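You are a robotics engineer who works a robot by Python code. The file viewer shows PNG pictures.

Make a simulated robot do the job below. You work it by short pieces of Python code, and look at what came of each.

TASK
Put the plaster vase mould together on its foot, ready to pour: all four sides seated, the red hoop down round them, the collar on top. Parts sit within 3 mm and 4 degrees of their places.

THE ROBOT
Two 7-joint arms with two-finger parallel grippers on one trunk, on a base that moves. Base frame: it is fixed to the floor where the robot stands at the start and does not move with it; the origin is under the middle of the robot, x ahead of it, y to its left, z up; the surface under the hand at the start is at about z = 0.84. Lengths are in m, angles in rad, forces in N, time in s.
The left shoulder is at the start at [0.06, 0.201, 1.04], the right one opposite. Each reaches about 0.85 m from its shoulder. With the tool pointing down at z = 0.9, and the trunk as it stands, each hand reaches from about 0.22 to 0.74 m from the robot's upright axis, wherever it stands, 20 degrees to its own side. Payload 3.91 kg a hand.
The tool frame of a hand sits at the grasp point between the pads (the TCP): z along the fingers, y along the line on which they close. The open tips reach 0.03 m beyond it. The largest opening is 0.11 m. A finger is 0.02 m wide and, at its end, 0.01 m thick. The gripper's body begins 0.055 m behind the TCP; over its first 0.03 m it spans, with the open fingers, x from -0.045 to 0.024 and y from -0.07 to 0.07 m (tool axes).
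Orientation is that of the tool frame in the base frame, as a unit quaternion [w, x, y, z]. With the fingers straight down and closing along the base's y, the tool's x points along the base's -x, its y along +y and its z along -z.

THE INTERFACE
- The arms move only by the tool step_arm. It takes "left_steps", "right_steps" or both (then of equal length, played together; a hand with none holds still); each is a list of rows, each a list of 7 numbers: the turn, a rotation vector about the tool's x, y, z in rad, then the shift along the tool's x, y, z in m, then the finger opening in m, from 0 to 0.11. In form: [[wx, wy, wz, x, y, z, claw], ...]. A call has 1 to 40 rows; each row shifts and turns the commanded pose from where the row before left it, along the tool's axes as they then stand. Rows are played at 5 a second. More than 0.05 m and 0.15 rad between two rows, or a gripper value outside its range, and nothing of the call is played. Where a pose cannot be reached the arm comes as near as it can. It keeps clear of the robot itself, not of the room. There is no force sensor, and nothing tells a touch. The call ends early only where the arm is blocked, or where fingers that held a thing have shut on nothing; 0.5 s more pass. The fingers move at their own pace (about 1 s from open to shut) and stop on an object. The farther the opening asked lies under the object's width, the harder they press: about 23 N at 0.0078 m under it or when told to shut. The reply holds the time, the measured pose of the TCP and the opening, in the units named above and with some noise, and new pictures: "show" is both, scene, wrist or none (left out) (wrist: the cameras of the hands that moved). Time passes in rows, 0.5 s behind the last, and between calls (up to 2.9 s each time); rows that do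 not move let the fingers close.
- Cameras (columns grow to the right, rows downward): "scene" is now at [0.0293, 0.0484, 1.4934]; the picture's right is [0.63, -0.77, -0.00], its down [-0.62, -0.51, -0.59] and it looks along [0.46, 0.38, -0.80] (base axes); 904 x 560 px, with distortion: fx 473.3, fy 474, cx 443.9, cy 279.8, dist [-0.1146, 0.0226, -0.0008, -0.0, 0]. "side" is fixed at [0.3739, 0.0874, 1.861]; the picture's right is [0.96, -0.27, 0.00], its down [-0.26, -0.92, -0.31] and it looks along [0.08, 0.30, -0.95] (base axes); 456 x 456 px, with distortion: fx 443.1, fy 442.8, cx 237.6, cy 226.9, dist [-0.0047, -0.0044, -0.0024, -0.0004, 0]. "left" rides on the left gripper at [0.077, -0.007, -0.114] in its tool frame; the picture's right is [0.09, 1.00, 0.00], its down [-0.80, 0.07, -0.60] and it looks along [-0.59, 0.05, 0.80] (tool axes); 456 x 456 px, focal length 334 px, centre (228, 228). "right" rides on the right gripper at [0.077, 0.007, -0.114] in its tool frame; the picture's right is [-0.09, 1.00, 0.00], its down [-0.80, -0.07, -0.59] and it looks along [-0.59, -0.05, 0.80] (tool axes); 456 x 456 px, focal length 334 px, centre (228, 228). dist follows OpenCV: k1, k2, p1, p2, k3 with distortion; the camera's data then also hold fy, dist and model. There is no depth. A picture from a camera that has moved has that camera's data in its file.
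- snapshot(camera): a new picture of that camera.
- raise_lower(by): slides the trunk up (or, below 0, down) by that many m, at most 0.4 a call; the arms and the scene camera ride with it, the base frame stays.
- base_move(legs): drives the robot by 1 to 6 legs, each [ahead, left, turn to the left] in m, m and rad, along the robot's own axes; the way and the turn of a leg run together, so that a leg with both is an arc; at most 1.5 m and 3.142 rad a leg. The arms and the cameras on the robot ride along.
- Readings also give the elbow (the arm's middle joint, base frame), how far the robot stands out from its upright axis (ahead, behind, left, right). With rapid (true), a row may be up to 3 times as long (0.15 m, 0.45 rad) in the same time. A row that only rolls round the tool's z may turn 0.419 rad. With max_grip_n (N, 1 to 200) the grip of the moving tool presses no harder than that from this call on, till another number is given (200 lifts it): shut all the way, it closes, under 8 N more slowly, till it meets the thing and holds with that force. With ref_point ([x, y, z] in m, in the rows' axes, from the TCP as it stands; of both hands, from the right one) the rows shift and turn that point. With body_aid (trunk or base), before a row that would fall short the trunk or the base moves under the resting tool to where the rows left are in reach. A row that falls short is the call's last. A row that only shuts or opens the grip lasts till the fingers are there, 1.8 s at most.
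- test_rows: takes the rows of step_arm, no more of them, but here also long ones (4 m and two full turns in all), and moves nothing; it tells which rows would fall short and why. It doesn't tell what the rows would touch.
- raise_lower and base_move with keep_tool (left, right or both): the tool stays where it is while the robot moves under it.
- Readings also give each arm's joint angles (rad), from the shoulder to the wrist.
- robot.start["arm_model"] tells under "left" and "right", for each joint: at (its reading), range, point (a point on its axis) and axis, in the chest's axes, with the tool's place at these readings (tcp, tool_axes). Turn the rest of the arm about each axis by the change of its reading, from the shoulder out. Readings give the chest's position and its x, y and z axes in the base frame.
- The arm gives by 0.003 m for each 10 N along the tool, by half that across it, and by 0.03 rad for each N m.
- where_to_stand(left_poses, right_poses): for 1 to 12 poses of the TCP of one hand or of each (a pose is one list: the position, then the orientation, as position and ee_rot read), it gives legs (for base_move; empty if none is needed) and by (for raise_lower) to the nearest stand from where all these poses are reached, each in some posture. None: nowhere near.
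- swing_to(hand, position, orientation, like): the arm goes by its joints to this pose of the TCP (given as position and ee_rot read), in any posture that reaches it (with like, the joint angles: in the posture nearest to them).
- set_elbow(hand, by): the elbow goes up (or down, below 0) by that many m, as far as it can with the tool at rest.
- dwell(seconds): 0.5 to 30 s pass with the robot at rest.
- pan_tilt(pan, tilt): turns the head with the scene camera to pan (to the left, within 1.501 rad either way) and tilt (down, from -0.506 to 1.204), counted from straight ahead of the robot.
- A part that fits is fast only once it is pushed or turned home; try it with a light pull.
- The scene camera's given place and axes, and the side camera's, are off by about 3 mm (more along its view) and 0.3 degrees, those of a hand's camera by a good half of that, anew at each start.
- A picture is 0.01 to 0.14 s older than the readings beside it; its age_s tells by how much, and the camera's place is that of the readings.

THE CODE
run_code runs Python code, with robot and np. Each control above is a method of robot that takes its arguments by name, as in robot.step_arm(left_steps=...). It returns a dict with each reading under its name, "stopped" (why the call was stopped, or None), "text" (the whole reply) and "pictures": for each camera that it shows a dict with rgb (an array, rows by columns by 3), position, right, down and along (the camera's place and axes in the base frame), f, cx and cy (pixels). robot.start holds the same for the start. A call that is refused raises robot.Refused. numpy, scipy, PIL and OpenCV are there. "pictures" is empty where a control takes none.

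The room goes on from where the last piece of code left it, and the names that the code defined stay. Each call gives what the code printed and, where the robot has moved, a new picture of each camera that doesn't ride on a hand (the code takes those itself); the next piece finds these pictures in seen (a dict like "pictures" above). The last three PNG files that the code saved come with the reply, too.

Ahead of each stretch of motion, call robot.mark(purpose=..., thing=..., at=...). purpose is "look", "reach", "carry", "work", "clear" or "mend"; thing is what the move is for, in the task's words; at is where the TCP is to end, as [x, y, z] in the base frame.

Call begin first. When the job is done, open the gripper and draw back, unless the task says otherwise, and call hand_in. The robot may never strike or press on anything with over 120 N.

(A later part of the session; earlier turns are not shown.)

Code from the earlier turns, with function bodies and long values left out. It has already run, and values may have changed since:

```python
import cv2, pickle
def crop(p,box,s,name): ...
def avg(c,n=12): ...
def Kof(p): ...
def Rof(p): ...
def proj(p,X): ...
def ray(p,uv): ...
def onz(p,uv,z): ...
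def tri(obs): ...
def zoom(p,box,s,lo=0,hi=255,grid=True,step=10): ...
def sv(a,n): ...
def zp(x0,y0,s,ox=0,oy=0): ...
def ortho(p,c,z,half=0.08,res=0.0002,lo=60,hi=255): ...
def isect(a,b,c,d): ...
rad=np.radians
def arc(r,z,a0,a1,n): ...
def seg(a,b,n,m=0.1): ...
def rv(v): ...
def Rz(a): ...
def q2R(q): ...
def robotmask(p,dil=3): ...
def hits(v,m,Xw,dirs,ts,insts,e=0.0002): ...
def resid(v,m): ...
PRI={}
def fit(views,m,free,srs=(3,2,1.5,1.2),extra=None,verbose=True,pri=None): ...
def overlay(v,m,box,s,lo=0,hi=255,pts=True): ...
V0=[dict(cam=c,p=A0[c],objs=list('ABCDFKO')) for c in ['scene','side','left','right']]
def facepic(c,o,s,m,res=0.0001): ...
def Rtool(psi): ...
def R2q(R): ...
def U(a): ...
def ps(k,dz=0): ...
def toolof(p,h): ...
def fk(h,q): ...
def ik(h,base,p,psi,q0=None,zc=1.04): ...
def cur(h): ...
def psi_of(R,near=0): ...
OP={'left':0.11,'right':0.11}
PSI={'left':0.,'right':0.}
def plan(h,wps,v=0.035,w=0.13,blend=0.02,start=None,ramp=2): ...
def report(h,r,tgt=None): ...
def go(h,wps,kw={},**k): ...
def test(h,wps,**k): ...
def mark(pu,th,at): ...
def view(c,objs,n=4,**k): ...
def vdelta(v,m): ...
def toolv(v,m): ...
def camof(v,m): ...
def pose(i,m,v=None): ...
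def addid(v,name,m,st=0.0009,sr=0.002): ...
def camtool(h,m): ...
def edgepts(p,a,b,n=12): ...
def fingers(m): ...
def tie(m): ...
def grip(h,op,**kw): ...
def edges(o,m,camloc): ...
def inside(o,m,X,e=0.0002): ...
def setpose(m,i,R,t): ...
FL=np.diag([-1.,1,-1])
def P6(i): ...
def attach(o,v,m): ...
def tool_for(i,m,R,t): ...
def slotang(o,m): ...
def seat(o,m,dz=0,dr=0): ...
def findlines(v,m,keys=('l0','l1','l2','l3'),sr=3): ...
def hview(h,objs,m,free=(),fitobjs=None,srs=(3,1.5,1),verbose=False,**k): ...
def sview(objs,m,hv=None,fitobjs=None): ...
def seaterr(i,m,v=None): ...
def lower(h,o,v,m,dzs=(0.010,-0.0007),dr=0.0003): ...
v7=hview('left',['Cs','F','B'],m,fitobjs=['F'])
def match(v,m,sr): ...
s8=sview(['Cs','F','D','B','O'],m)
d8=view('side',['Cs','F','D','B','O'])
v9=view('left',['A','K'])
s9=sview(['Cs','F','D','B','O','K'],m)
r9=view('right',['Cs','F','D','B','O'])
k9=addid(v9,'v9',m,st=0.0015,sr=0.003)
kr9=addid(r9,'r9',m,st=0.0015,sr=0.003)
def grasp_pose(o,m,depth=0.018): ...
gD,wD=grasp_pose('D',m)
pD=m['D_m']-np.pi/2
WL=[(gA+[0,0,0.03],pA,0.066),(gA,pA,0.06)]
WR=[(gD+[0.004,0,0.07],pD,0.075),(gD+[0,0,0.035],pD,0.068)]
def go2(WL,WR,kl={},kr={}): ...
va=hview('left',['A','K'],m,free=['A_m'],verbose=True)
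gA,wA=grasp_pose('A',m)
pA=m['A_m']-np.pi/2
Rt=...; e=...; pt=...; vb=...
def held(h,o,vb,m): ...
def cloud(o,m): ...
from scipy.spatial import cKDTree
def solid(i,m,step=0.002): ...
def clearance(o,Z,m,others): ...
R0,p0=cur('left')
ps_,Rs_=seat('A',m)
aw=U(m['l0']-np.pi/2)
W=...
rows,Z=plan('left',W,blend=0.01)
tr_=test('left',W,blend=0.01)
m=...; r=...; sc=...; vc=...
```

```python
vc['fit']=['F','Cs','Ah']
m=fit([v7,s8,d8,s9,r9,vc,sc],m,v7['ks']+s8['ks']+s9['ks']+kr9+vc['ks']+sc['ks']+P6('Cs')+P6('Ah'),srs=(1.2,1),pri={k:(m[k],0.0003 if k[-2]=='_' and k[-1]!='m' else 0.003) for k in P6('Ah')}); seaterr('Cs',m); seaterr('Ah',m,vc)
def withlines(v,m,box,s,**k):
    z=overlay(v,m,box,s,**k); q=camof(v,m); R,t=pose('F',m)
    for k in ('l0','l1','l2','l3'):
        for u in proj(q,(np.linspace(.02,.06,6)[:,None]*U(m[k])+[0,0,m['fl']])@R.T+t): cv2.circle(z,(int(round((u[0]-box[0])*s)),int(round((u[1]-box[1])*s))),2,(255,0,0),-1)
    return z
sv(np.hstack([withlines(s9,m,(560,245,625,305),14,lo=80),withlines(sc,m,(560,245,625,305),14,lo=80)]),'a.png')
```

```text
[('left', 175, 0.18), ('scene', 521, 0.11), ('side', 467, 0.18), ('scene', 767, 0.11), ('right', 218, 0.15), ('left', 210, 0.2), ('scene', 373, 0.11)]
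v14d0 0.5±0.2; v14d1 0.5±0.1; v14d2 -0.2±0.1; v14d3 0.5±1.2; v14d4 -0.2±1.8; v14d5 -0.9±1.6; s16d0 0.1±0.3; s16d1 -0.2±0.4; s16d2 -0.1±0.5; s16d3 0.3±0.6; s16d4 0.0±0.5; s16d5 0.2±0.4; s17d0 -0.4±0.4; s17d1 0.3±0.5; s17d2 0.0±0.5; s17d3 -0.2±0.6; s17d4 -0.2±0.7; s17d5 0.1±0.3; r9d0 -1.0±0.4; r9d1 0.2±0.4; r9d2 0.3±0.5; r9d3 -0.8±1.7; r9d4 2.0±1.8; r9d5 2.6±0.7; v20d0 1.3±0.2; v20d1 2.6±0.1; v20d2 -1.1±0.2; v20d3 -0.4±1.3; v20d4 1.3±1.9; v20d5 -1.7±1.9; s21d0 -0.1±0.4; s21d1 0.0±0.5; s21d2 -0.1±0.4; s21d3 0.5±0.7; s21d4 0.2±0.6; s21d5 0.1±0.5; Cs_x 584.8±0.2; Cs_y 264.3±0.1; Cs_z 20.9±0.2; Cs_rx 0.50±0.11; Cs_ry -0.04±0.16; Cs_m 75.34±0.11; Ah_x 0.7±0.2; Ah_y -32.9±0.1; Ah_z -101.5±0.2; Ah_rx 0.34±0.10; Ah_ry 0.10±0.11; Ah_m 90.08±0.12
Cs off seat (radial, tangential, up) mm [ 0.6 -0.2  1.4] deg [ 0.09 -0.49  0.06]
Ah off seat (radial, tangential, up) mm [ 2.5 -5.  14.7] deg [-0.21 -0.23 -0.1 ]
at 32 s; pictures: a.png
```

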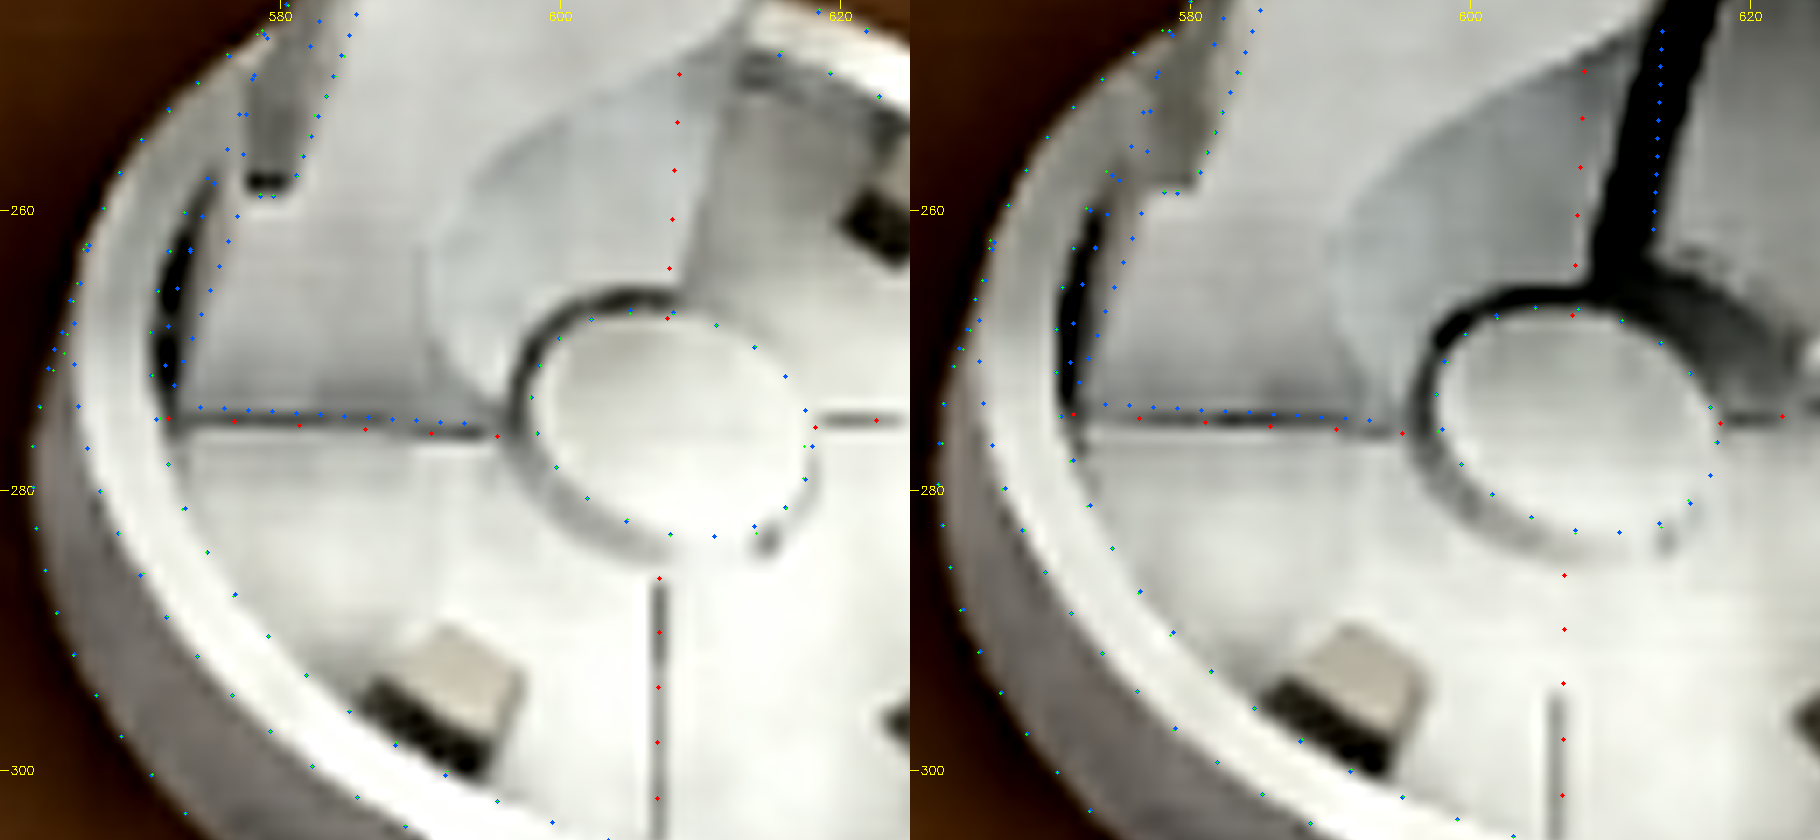

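```python
def lower(h,o,v,m,dzs=(0.011,-0.0005),off=np.zeros(3),dr=0.0003):
    W=[]
    for dz in dzs:
        p,R=seat(o,m,dz,dr); W.append((p+off,R,None))
    return go(h,W,start=toolv(v,m),v=0.0035,blend=0.0007,ramp=1)
r=lower('left','A',vc,m,off=aw*0.0003)
vd=hview('left',['Ah','Cs','F'],m,fitobjs=['F'],verbose=True); seaterr('Ah',m,vd)
sd_=sview(['Ah','Cs','F','O'],m,vd); m=fit([sd_],m,sd_['ks'],srs=(1.5,1),verbose=False)
sv(np.hstack([overlay(vd,m,(40,0,340,280),3.5),overlay(sd_,m,(555,185,665,325),7)]),'a.png')
```

```text
left t 33.4 stopped None p [0.6156 0.2583 0.9635] read [0.6158, 0.2581, 0.962] psi -98.89 zaxis [-0.0029  0.0017] op 0.0435 q [-0.038, 0.915, 0.346, 1.061, -0.627, 1.353, -1.265] err mm [-2.5 -0.9  3. ]
[('left', 79, 0.11)]
v22d0 0.9±0.3; v22d1 1.6±0.3; v22d2 -1.4±0.2; v22d3 3.6±2.4; v22d4 -2.3±2.4; v22d5 -0.2±2.5
Ah off seat (radial, tangential, up) mm [-0.7  0.8  1.1] deg [ 0.4  -0.26 -0.16]
at 33 s; pictures: scene, side, a.png
```

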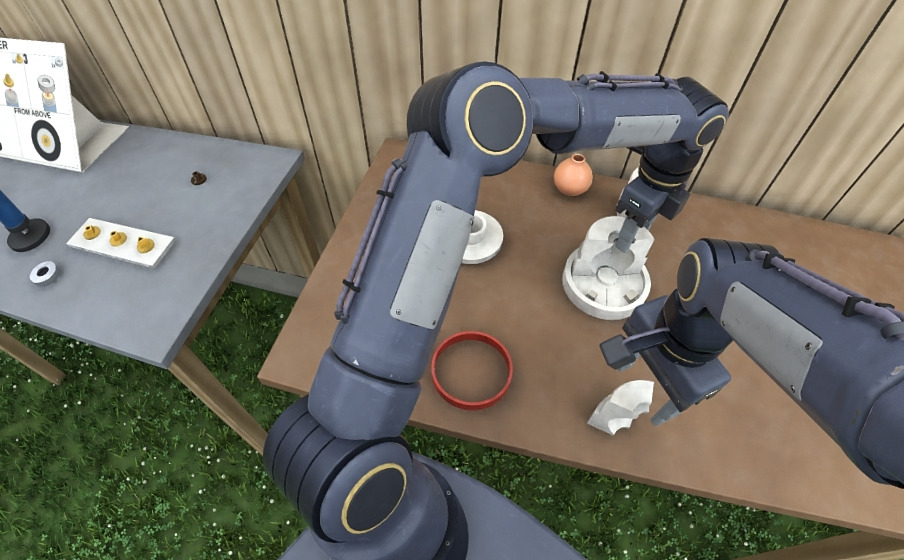

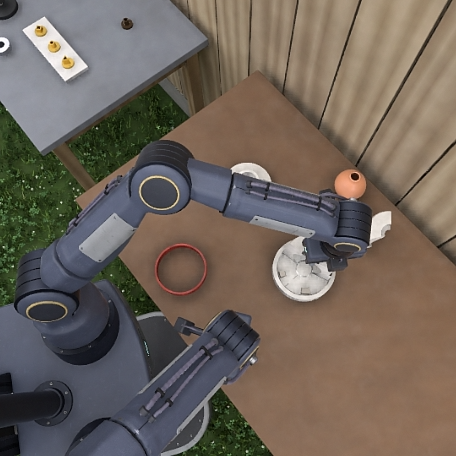

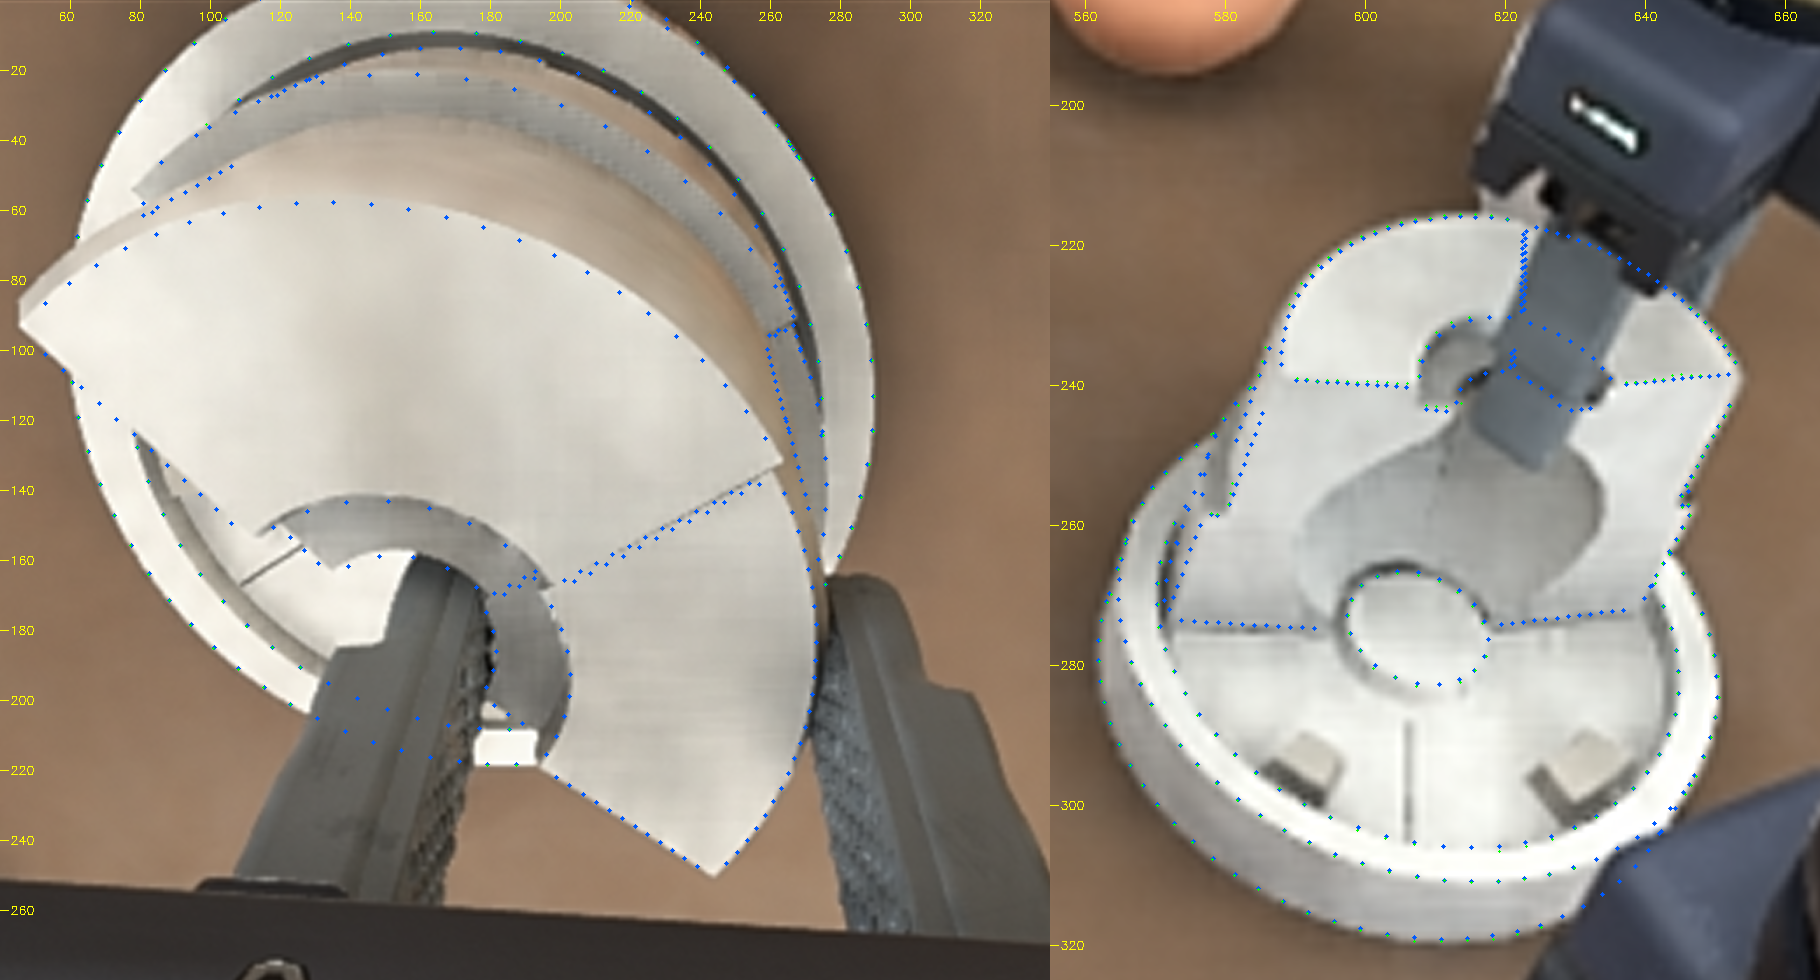

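```python
mark('clear','narrow mould side',cur('left')[1]+[0,0,0.05])
r=grip('left',0.0535)
R,t=pose('Ah',m,vd); setpose(m,'As',R,t)
def settle(h,objs,m,free,sobjs=('O',)):
    v=hview(h,objs,m,fitobjs=['F']); v['fit']=objs; s=sview(objs+list(sobjs),m)
    m.update(fit([s],m,s['ks'],srs=(1.5,),verbose=False))
    fr=[k for i in free for k in P6(i)]
    m.update(fit([v,s],m,v['ks']+s['ks']+fr,srs=(1.5,1),verbose=False,pri={k:(0,0.01) for k in fr if k[-2]=='r'}))
    for i in free: seaterr(i,m)
    Rt,pt=toolv(v,m); print('neck centre in tool',Rt.T@(np.array([m['F_x'],m['F_y'],m['zt']+0.1])-pt)*1000)
    return v,s
ve,se=settle('left',['As','Cs','F'],m,['As','Cs'])
sv(np.hstack([overlay(ve,m,(40,0,340,280),3.5),overlay(se,m,(555,185,665,325),7)]),'a.png')
```

```text
left t 34.4 stopped None p [0.6162 0.2595 0.9615] read [0.6152, 0.2585, 0.9619] psi -98.81 zaxis [-0.0041  0.0015] op 0.0533 q [-0.037, 0.915, 0.346, 1.063, -0.627, 1.351, -1.265] 
As off seat (radial, tangential, up) mm [-0.6  0.7  1.4] deg [ 0.07 -0.28  0.05]
Cs off seat (radial, tangential, up) mm [ 1.  -0.3  1.4] deg [-0.05 -0.57  0.06]
neck centre in tool [ -2.3692 -32.1698  21.3952]
at 34 s; pictures: scene, side, a.png
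```

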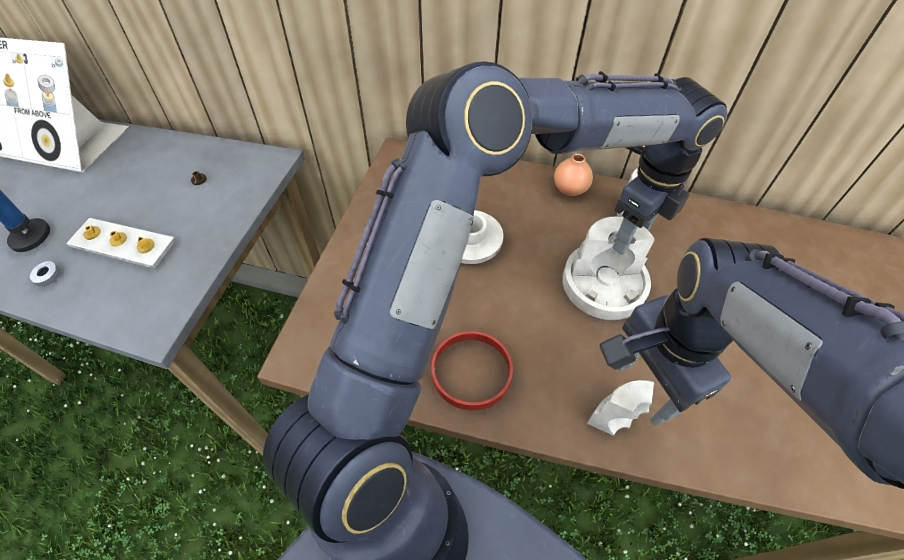

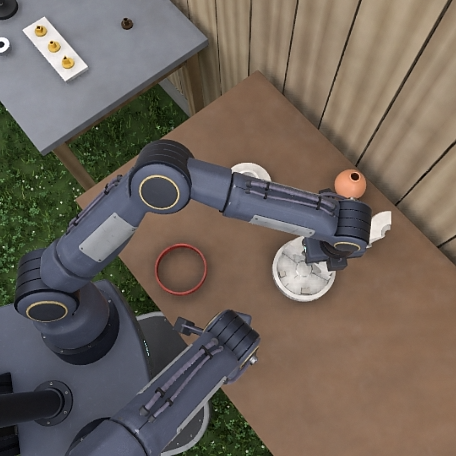

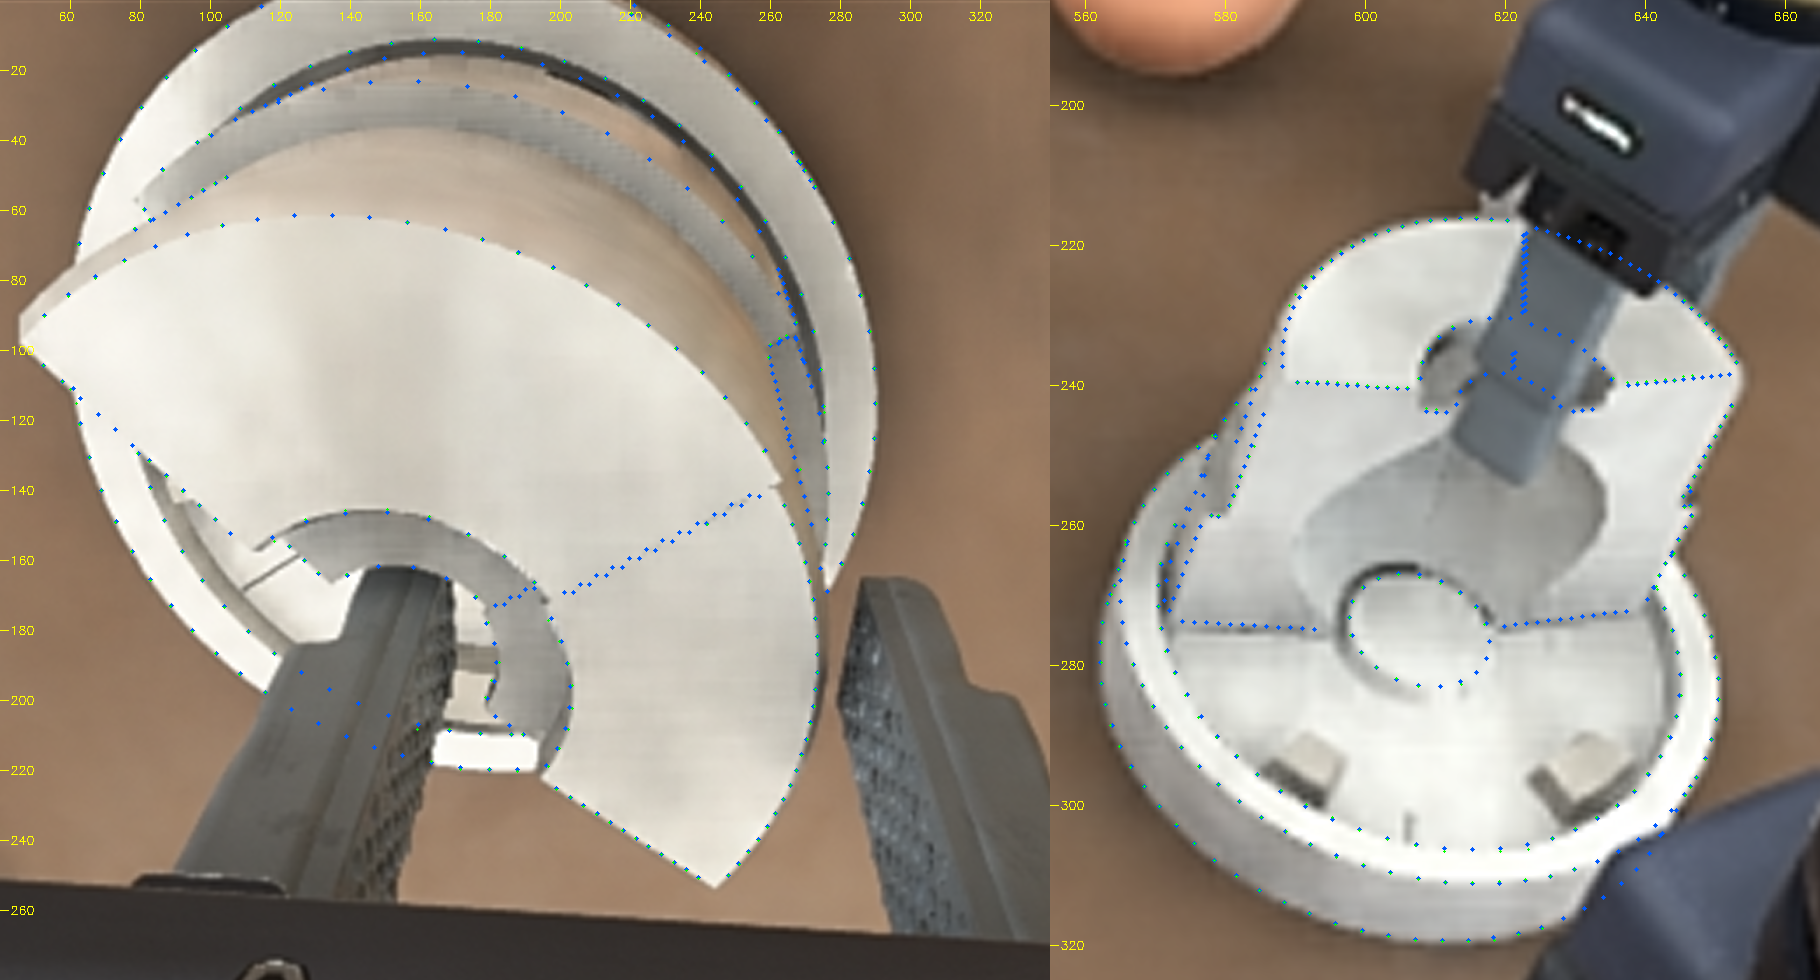

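```python
R0,p0=toolv(ve,m); c_=R0@np.array([-0.003,0,0]); tg=np.array([0.46,0.50,1.08])
mark('clear','narrow mould side',tg)
rows,Z=plan('left',[(p0+c_+[0,0,0.008],R0,None),(p0+c_+[0,0,0.05],R0,0.0535),(p0+[-0.015,0.025,0.08],None,None),(tg,rad(-40),0.08)],start=(R0,p0),blend=0.005,ramp=3)
r=robot.step_arm(left_steps=rows); OP['left']=rows[-1][6]; PSI['left']=Z[-1,3]; report('left',r,tg)
def pick(h,o,name,m):
    va=hview(h,[o],m,free=[o+'_m'],verbose=True)
    g,w_=grasp_pose(o,m); ps=psi_of(Rtool(m[o+'_m']-np.pi/2),PSI[h])
    Rt,pt=toolv(va,m); e=Rt.T@(g-pt)*1000; print('to grasp in tool',e); assert np.abs(e[:2]).max()<6
    mark('reach',name,g)
    r=go(h,[(g+[0,0,0.016],ps,0.063),(g,ps,0.058)],start=toolv(va,m),v=0.012,blend=0.004,ramp=1)
    vb=hview(h,[o],m,verbose=True); Rt,pt=toolv(vb,m); e=Rt.T@(g-pt)*1000; print('grasp error in tool',e)
    if np.abs(e[:2]).max()<1.5: r=grip(h,w_-0.009)
    sv(np.hstack([overlay(vb,m,(120,20,340,290),3),zoom(avg(h,2),(120,20,340,290),3,step=20)]),'a.png'); return va,vb
vaD,vbD=pick('right','D','third mould side',m)
```

```text
left t 37.7 stopped None p [0.4584 0.496  1.0828] read [0.4598, 0.4978, 1.0818] psi -40.05 zaxis [-0.0042 -0.0023] op 0.0796 q [0.283, 0.241, 0.131, 1.454, -0.38, 1.405, -0.798] err mm [-1.6 -4.   2.8]
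[('right', 111, 0.21)]
v26d0 -0.3±0.2; v26d1 1.0±0.2; v26d2 1.3±0.3; v26d3 -2.2±1.7; v26d4 -1.8±1.4; v26d5 -0.3±3.0; D_m 60.15±0.23
to grasp in tool [-0.7216 -0.0033 36.3654]
right t 39.2 stopped None p [0.3783 0.133  0.9394] read [0.3779, 0.1333, 0.9381] psi -29.83 zaxis [0.0008 0.0085] op 0.0591 q [-1.066, 0.674, -0.559, 1.897, 0.07, 0.843, 1.042] err mm [ 0.2 -0.6 -0.1]
[('right', 107, 0.19)]
v27d0 -0.6±0.1; v27d1 0.8±0.1; v27d2 -0.0±0.2; v27d3 -5.7±1.4; v27d4 -2.7±1.3; v27d5 -0.3±1.9
grasp error in tool [-0.3759  0.0174 -0.0808]
right t 40.1 stopped None p [0.3774 0.1333 0.9379] read [0.3777, 0.1325, 0.9376] psi -29.76 zaxis [-0.0016  0.0068] op 0.0444 q [-1.066, 0.675, -0.559, 1.899, 0.07, 0.841, 1.042]
at 40 s; pictures: scene, side, a.png
```

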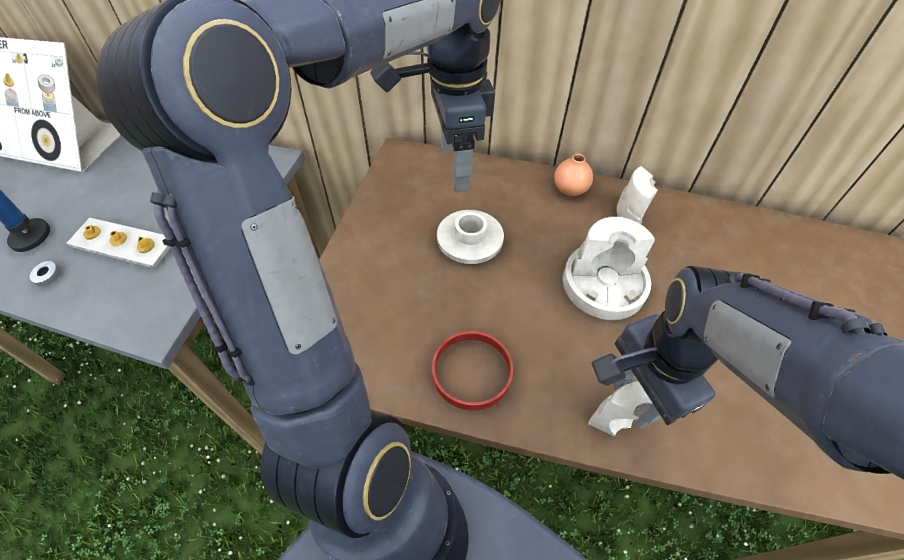

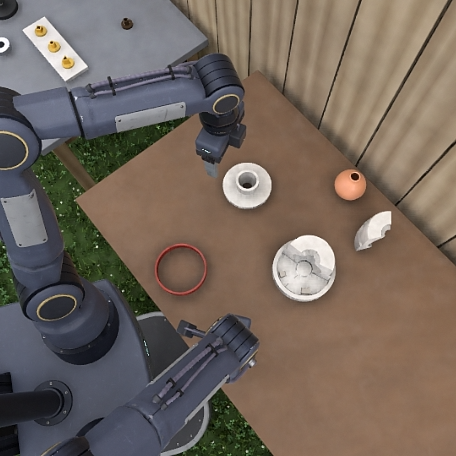

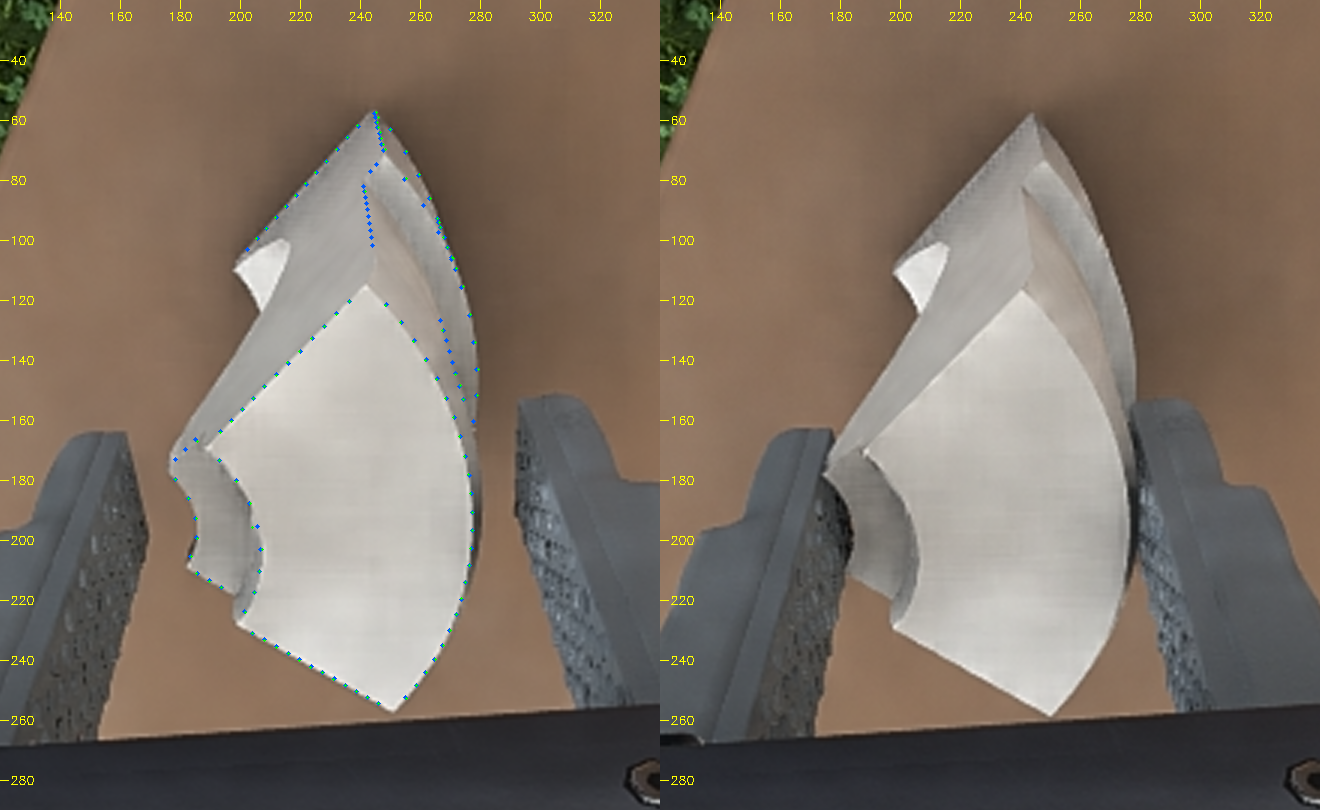

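```python
def world_check(objs,free,m,hands=(),sobjs=('O','K'),verbose=False):
    s=sview(objs+list(sobjs),m); d=view('side',objs+list(sobjs)); vs=[s,d]; ks=list(s['ks'])
    m.update(fit([s],m,s['ks'],srs=(2,1),verbose=False))
    for h in hands:
        v=hview(h,objs+list(sobjs),m); vs.append(v); ks+=v['ks']
    fr=[k for i in free for k in P6(i)]
    m.update(fit(vs,m,ks+fr+['F_x','F_y'],srs=(1.5,1),verbose=verbose,pri={k:(m[k],0.01 if k[-2]=='r' or k[-1]=='m' else 0.001) for k in fr}))
    for i in free:
        if i[0] in 'ABCD': seaterr(i,m)
    print('foot',m['F_x'],m['F_y']); return vs
wv=world_check(['As','Cs','F','B'],['As','Cs'],m)
vh=held('right','D',vbD,m)
R0,p0=cur('right'); ps_,Rs_=seat('D',m); aw=U(rad(195))
W=[(p0+[0,0,0.025],R0,None),(p0+[0.02,0.02,0.055],None,None),(ps_+0.04*aw+[0,0,0.03],Rs_,None),(ps_+0.008*aw+[0,0,0.017],Rs_,None)]
rows,Z=plan('right',W,blend=0.01); cl=clearance('D',Z,m,['Cs','As','F']); print(cl)
tr_=test('right',W,blend=0.01)
if 'every row' in tr_['text'] and cl.min()>4:
    mark('carry','third mould side',ps_)
    r=go('right',W,blend=0.01)
    vc=hview('right',['Dh','As','Cs','F'],m,fitobjs=['F','Cs','As'],verbose=True); seaterr('Dh',m,vc)
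    sc=sview(['Dh','As','Cs','F','O','K'],m,vc); m=fit([sc],m,sc['ks'],srs=(1.5,1),verbose=False)
    sv(np.hstack([overlay(vc,m,(40,0,340,280),3.5),overlay(sc,m,(555,185,665,325),7)]),'a.png')
```

```text
As off seat (radial, tangential, up) mm [-0.5  0.6  1.6] deg [ 0.12 -0.32  0.1 ]
Cs off seat (radial, tangential, up) mm [ 1.  -0.2  1.4] deg [-0.03 -0.45  0.04]
foot 0.584341989539399 0.26369341288809556
[('right', 102, 0.2)]
Dh_x 0.5±0.1; Dh_y -33.2±0.1; Dh_z -99.0±0.2; Dh_rx -0.01±0.08; Dh_ry 0.19±0.10; Dh_m 90.07±0.13
[142. 142. 141. 140. 138. 133. 127. 122. 117. 112. 106.  99.  92.  86.  79.  73.  67.  62.  57.  52.  48.  44.  40.  38.  34.  32.  29.  27.  26.
  26.  26.  25.  24.  20.  17.  14.   9.]
18 rows: every row is in reach
right t 44.2 stopped None p [0.5442 0.266  0.9763] read [0.5438, 0.2669, 0.9752] psi 76.09 zaxis [0.0041 0.0066] op 0.0444 q [-0.691, 1.134, -0.073, 0.846, -0.211, 1.372, -0.618] err mm [-0.  -2.7  0.6]
[('right', 163, 0.2)]
v29d0 -0.0±0.2; v29d1 0.3±0.2; v29d2 -0.3±0.1; v29d3 3.4±1.3; v29d4 -2.9±1.5; v29d5 1.9±1.7
Dh off seat (radial, tangential, up) mm [ 6.   5.4 17.3] deg [-0.46  0.27  0.01]
at 44 s; pictures: scene, side, a.png
```

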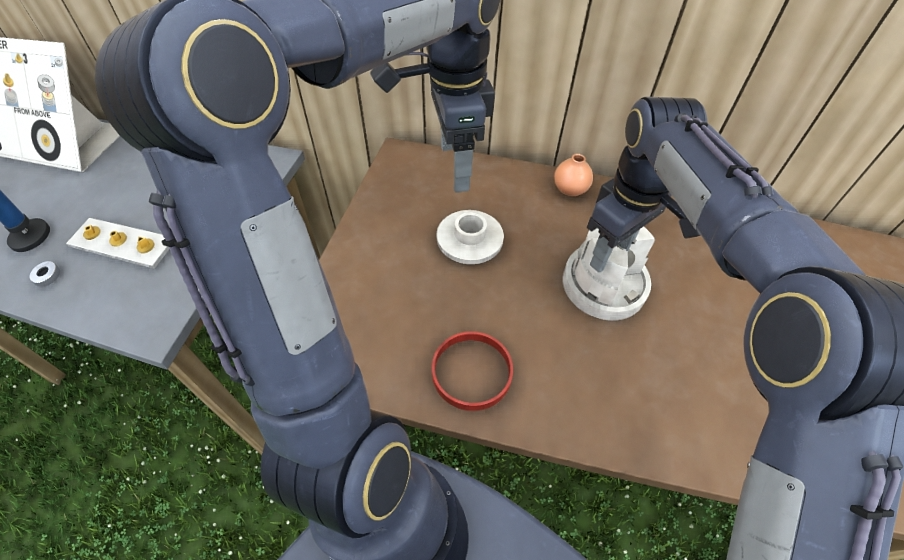

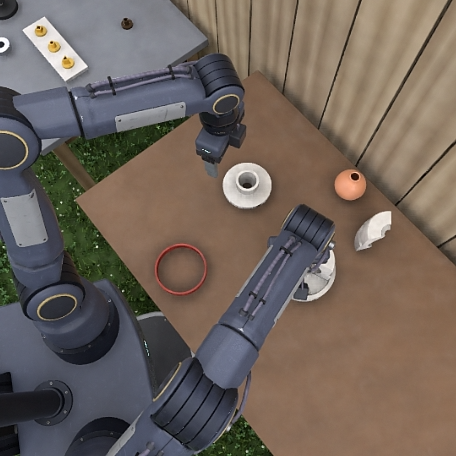

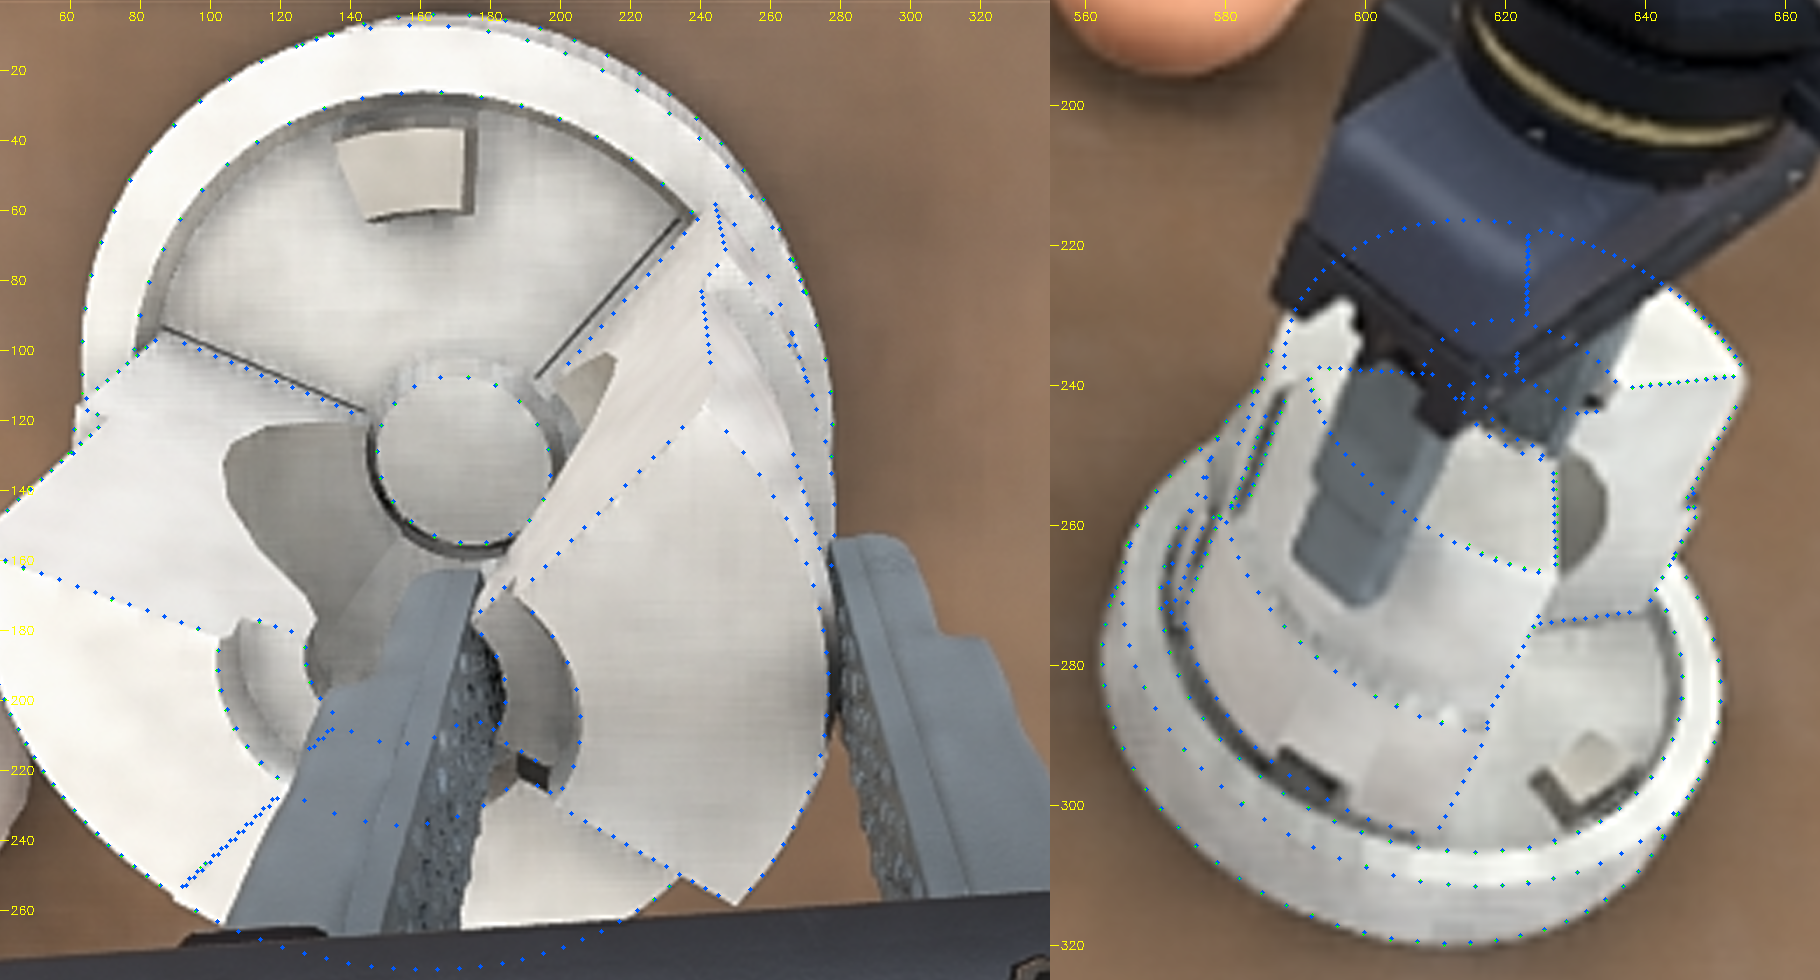

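```python
r=lower('right','D',vc,m,dzs=(0.0115,0.0),dr=0.0002)
vd=hview('right',['Dh','As','Cs','F'],m,fitobjs=['F','As'],verbose=True); e=seaterr('Dh',m,vd)
if e[2]<0.0022 and np.abs(e[:2]).max()<0.0015:
    mark('clear','third mould side',cur('right')[1]+[0,0,0.05])
    r=grip('right',0.0535)
    R,t=pose('Dh',m,vd); setpose(m,'Ds',R,t)
    ve,se=settle('right',['Ds','As','Cs','F'],m,['Ds','As','Cs'],sobjs=('O','K'))
else: ve=vd; se=sview(['Dh','As','Cs','F'],m,vd)
sv(np.hstack([overlay(ve,m,(20,0,320,280),3.5),overlay(se,m,(555,185,665,325),7)]),'a.png')
```

```text
right t 46.2 stopped None p [0.5505 0.2719 0.9606] read [0.5522, 0.272, 0.9606] psi 76.11 zaxis [-0.0045 -0.002 ] op 0.0444 q [-0.681, 1.192, -0.073, 0.785, -0.211, 1.384, -0.625] err mm [-1.3  1.1  2. ]
[('right', 142, 0.16)]
v31d0 1.4±0.2; v31d1 -0.5±0.2; v31d2 -0.8±0.1; v31d3 3.7±1.3; v31d4 -1.9±1.5; v31d5 2.7±1.7
Dh off seat (radial, tangential, up) mm [ 0.4 -0.4  1.2] deg [ 0.13 -0.15  0.08]
right t 47.3 stopped None p [0.5527 0.2725 0.959 ] read [0.5518, 0.2717, 0.9589] psi 76.10 zaxis [-0.0033 -0.0011] op 0.0534 q [-0.681, 1.196, -0.073, 0.785, -0.211, 1.384, -0.623] 
Ds off seat (radial, tangential, up) mm [ 0.7 -0.4  1.8] deg [ 0.17 -0.52 -0.66]
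As off seat (radial, tangential, up) mm [-0.   0.6  0.4] deg [-0.19  0.04 -0.61]
Cs off seat (radial, tangential, up) mm [0.6 0.1 1.4] deg [ 0.06  0.01 -0.51]
neck centre in tool [  0.097  -33.6064  18.4642]
at 47 s; pictures: scene, side, a.png
```

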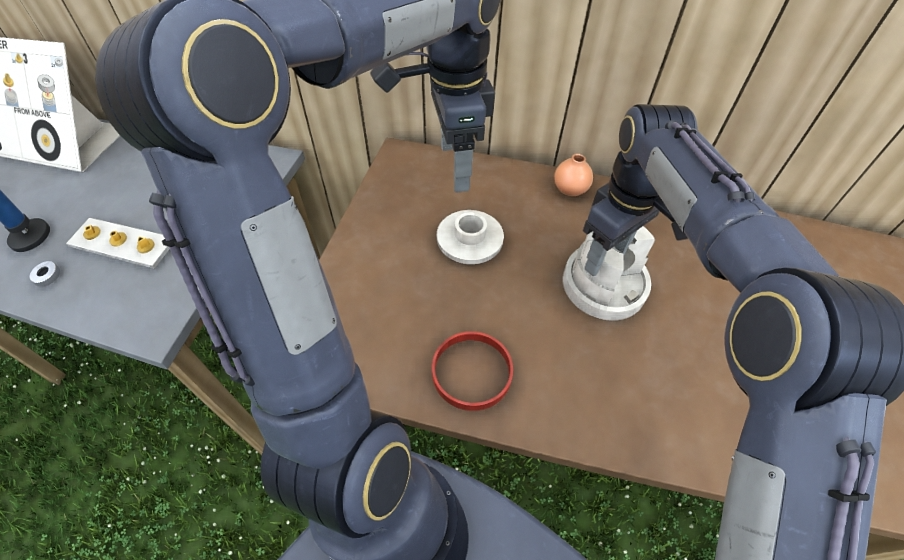

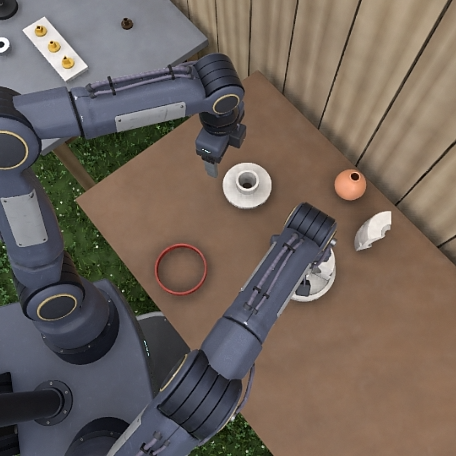

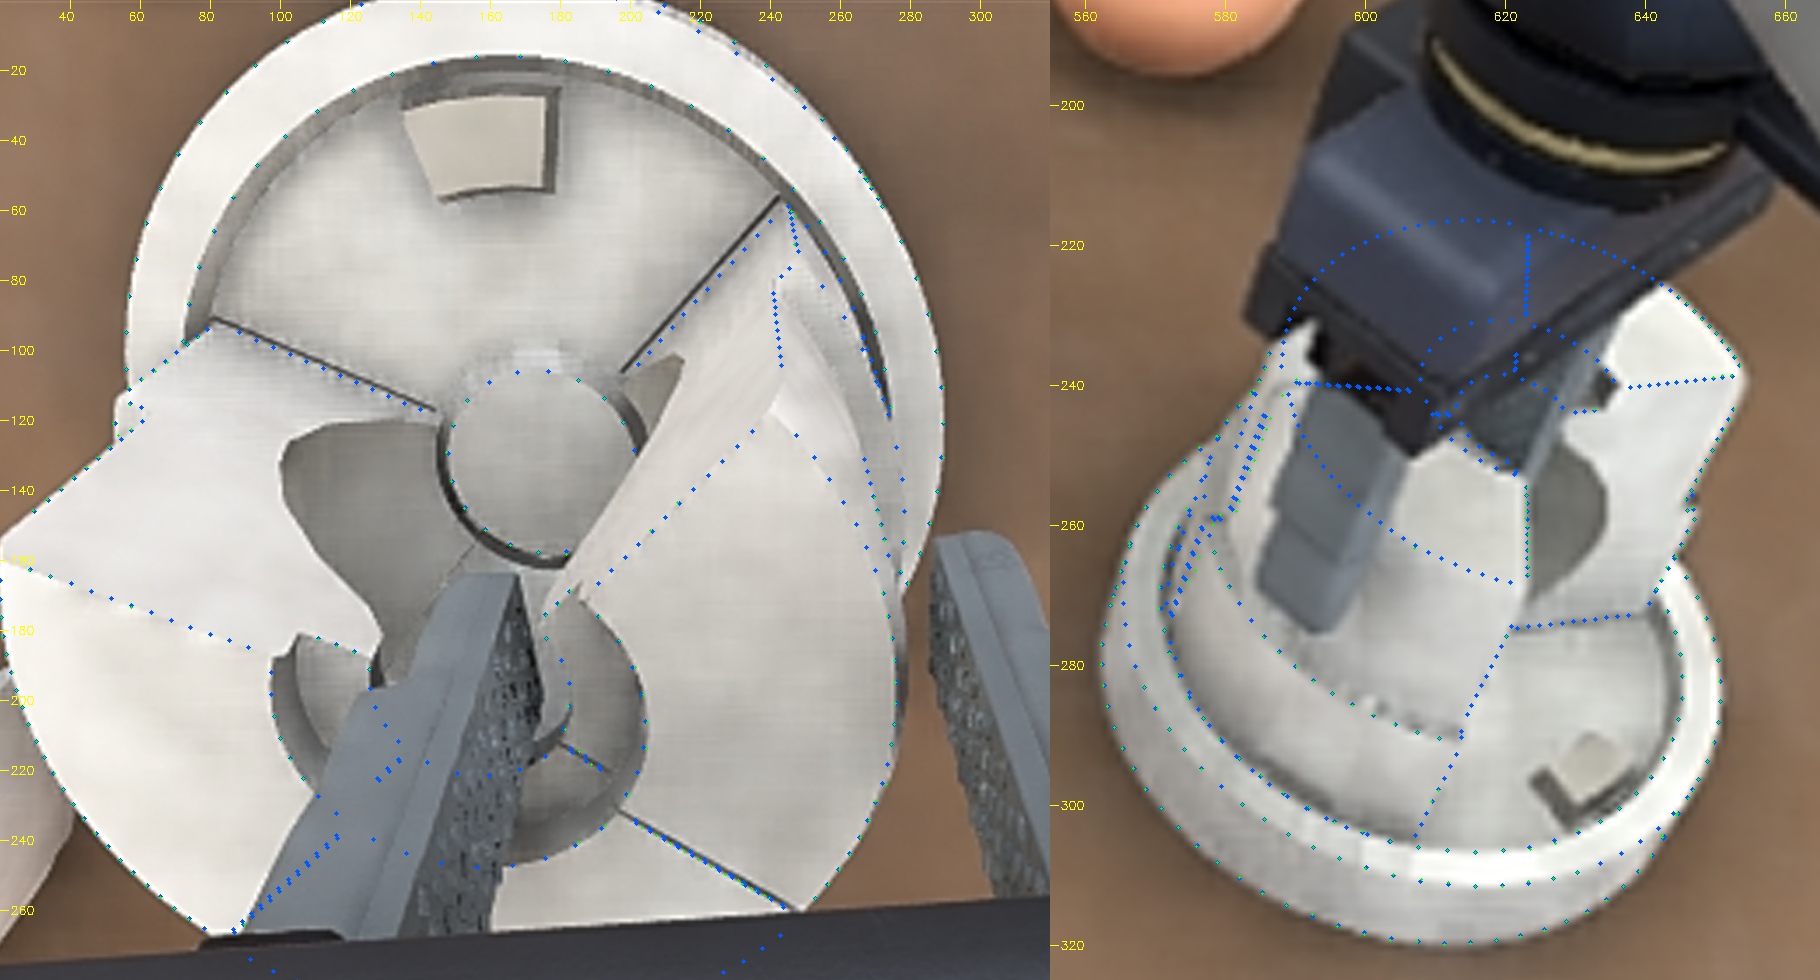

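```python
R0,p0=toolv(ve,m); c_=R0@np.array([0,-0.0012,0])
gB,wB=grasp_pose('B',m); pB=m['B_m']-np.pi/2
r=go('right',[(p0+c_+[0,0,0.008],R0,None),(p0+c_+[0,0,0.04],R0,0.0535),(p0+[0,0,0.075],R0,0.062)],start=(R0,p0),blend=0.003,v=0.025,ramp=2)
mark('reach','widest mould side',gB)
th=rad(45); d=np.array([0.08-0.016,0.045-0.131,0]); v_=Rz(-th/2)@d/np.sinc(th/2/np.pi); print(v_)
r=robot.base_move(legs=[[float(v_[0]),float(v_[1]),float(th)]],keep_tool='right'); print(r['text'])
```

```text
right t 48.8 stopped None p [0.5527 0.2736 1.0323] read [0.5532, 0.274, 1.0329] psi 76.14 zaxis [-0.0058 -0.0001] op 0.0606 q [-0.705, 1.173, -0.066, 0.597, -0.209, 1.597, -0.642] err mm [ 0.9  1.9 -1.2]
[ 0.0269 -0.1067  0.    ]
t: 57.9
left_position: [0.1623, 0.623, 1.0814]
left_ee_rot: [0.0, -0.009, 1.0, -0.002]
left_opening: 0.0796
left_joint angles: [0.284, 0.237, 0.131, 1.459, -0.38, 1.401, -0.798]
left_elbow: [-0.0512, 0.3986, 1.3404]
right_position: [0.5495, 0.2791, 1.032]
right_ee_rot: [-0.003, -0.621, 0.784, 0.0]
right_opening: 0.0606
right_joint angles: [-0.456, 0.571, -0.302, 1.408, -0.19, 1.264, -0.367]
right_elbow: [0.3842, 0.0344, 1.3364]
trunk travel left (down, up): [-0.484, 0.106]
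robot x, y, heading: [0.0692, 0.0583, 0.71]
stands out: [0.565, 0.287, 0.434, 0.294]
chest position: [0.068, 0.0551, 1.0396]
chest axes: [[0.7543, 0.6565, -0.0019], [-0.6565, 0.7543, -0.0006], [0.001, 0.0017, 1.0]]
head pan, tilt: [0.686, 0.932]
stopped in leg 1: the robot was blocked (the scanner: something stands in the base's way); the commanded pose is now the measured one
at 58 s; pictures: scene, side
```

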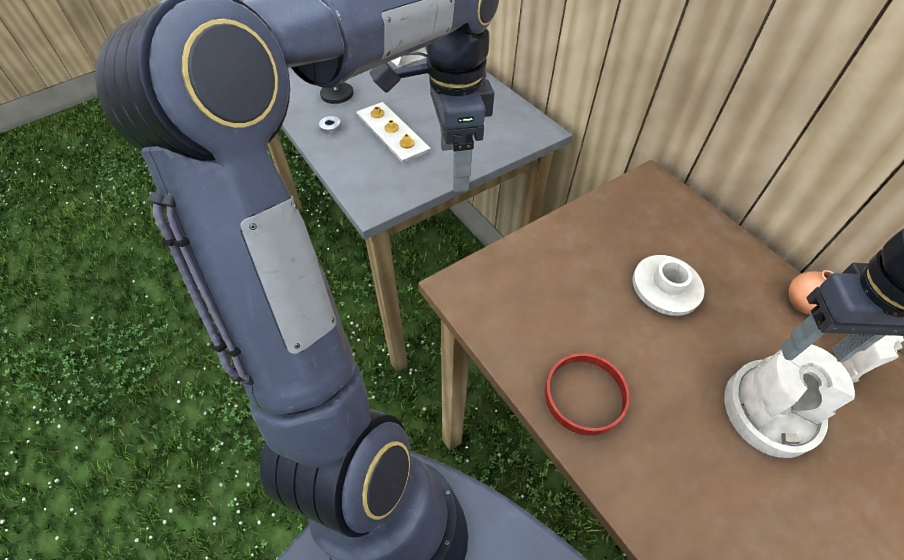

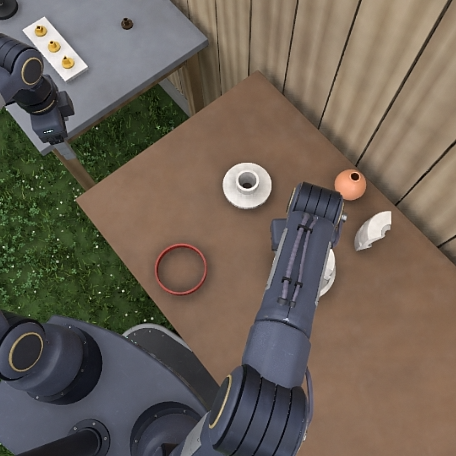

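```python
vq=view('right',['Ds','As','Cs','F','B','K']); kq=addid(vq,'vq',m,st=0.002,sr=0.004)
m=fit([vq],m,kq,srs=(4,2,1))
PSI['right']=psi_of(toolv(vq,m)[0],PSI['right'])
WB=[(gB+[-0.04,-0.006,0.065],pB+0.05,0.068),(gB+[0,0,0.028],pB,0.068)]
test('right',WB+[(gB,pB,0.06),(gB+[-0.003,-0.003,0.022],pB,None),(gB+[-0.04,-0.05,0.05],pB,None)],start=toolv(vq,m),blend=0.0,v=0.012)
sv(overlay(vq,m,(0,0,456,280),3),'a.png')
```

```text
[('right', 322, 0.28)]
vqd0 0.5±0.1; vqd1 -1.0±0.1; vqd2 0.6±0.1; vqd3 0.3±0.8; vqd4 5.5±0.8; vqd5 1.0±0.5
31 rows: every row is in reach
at 58 s; pictures: scene, side, a.png
```

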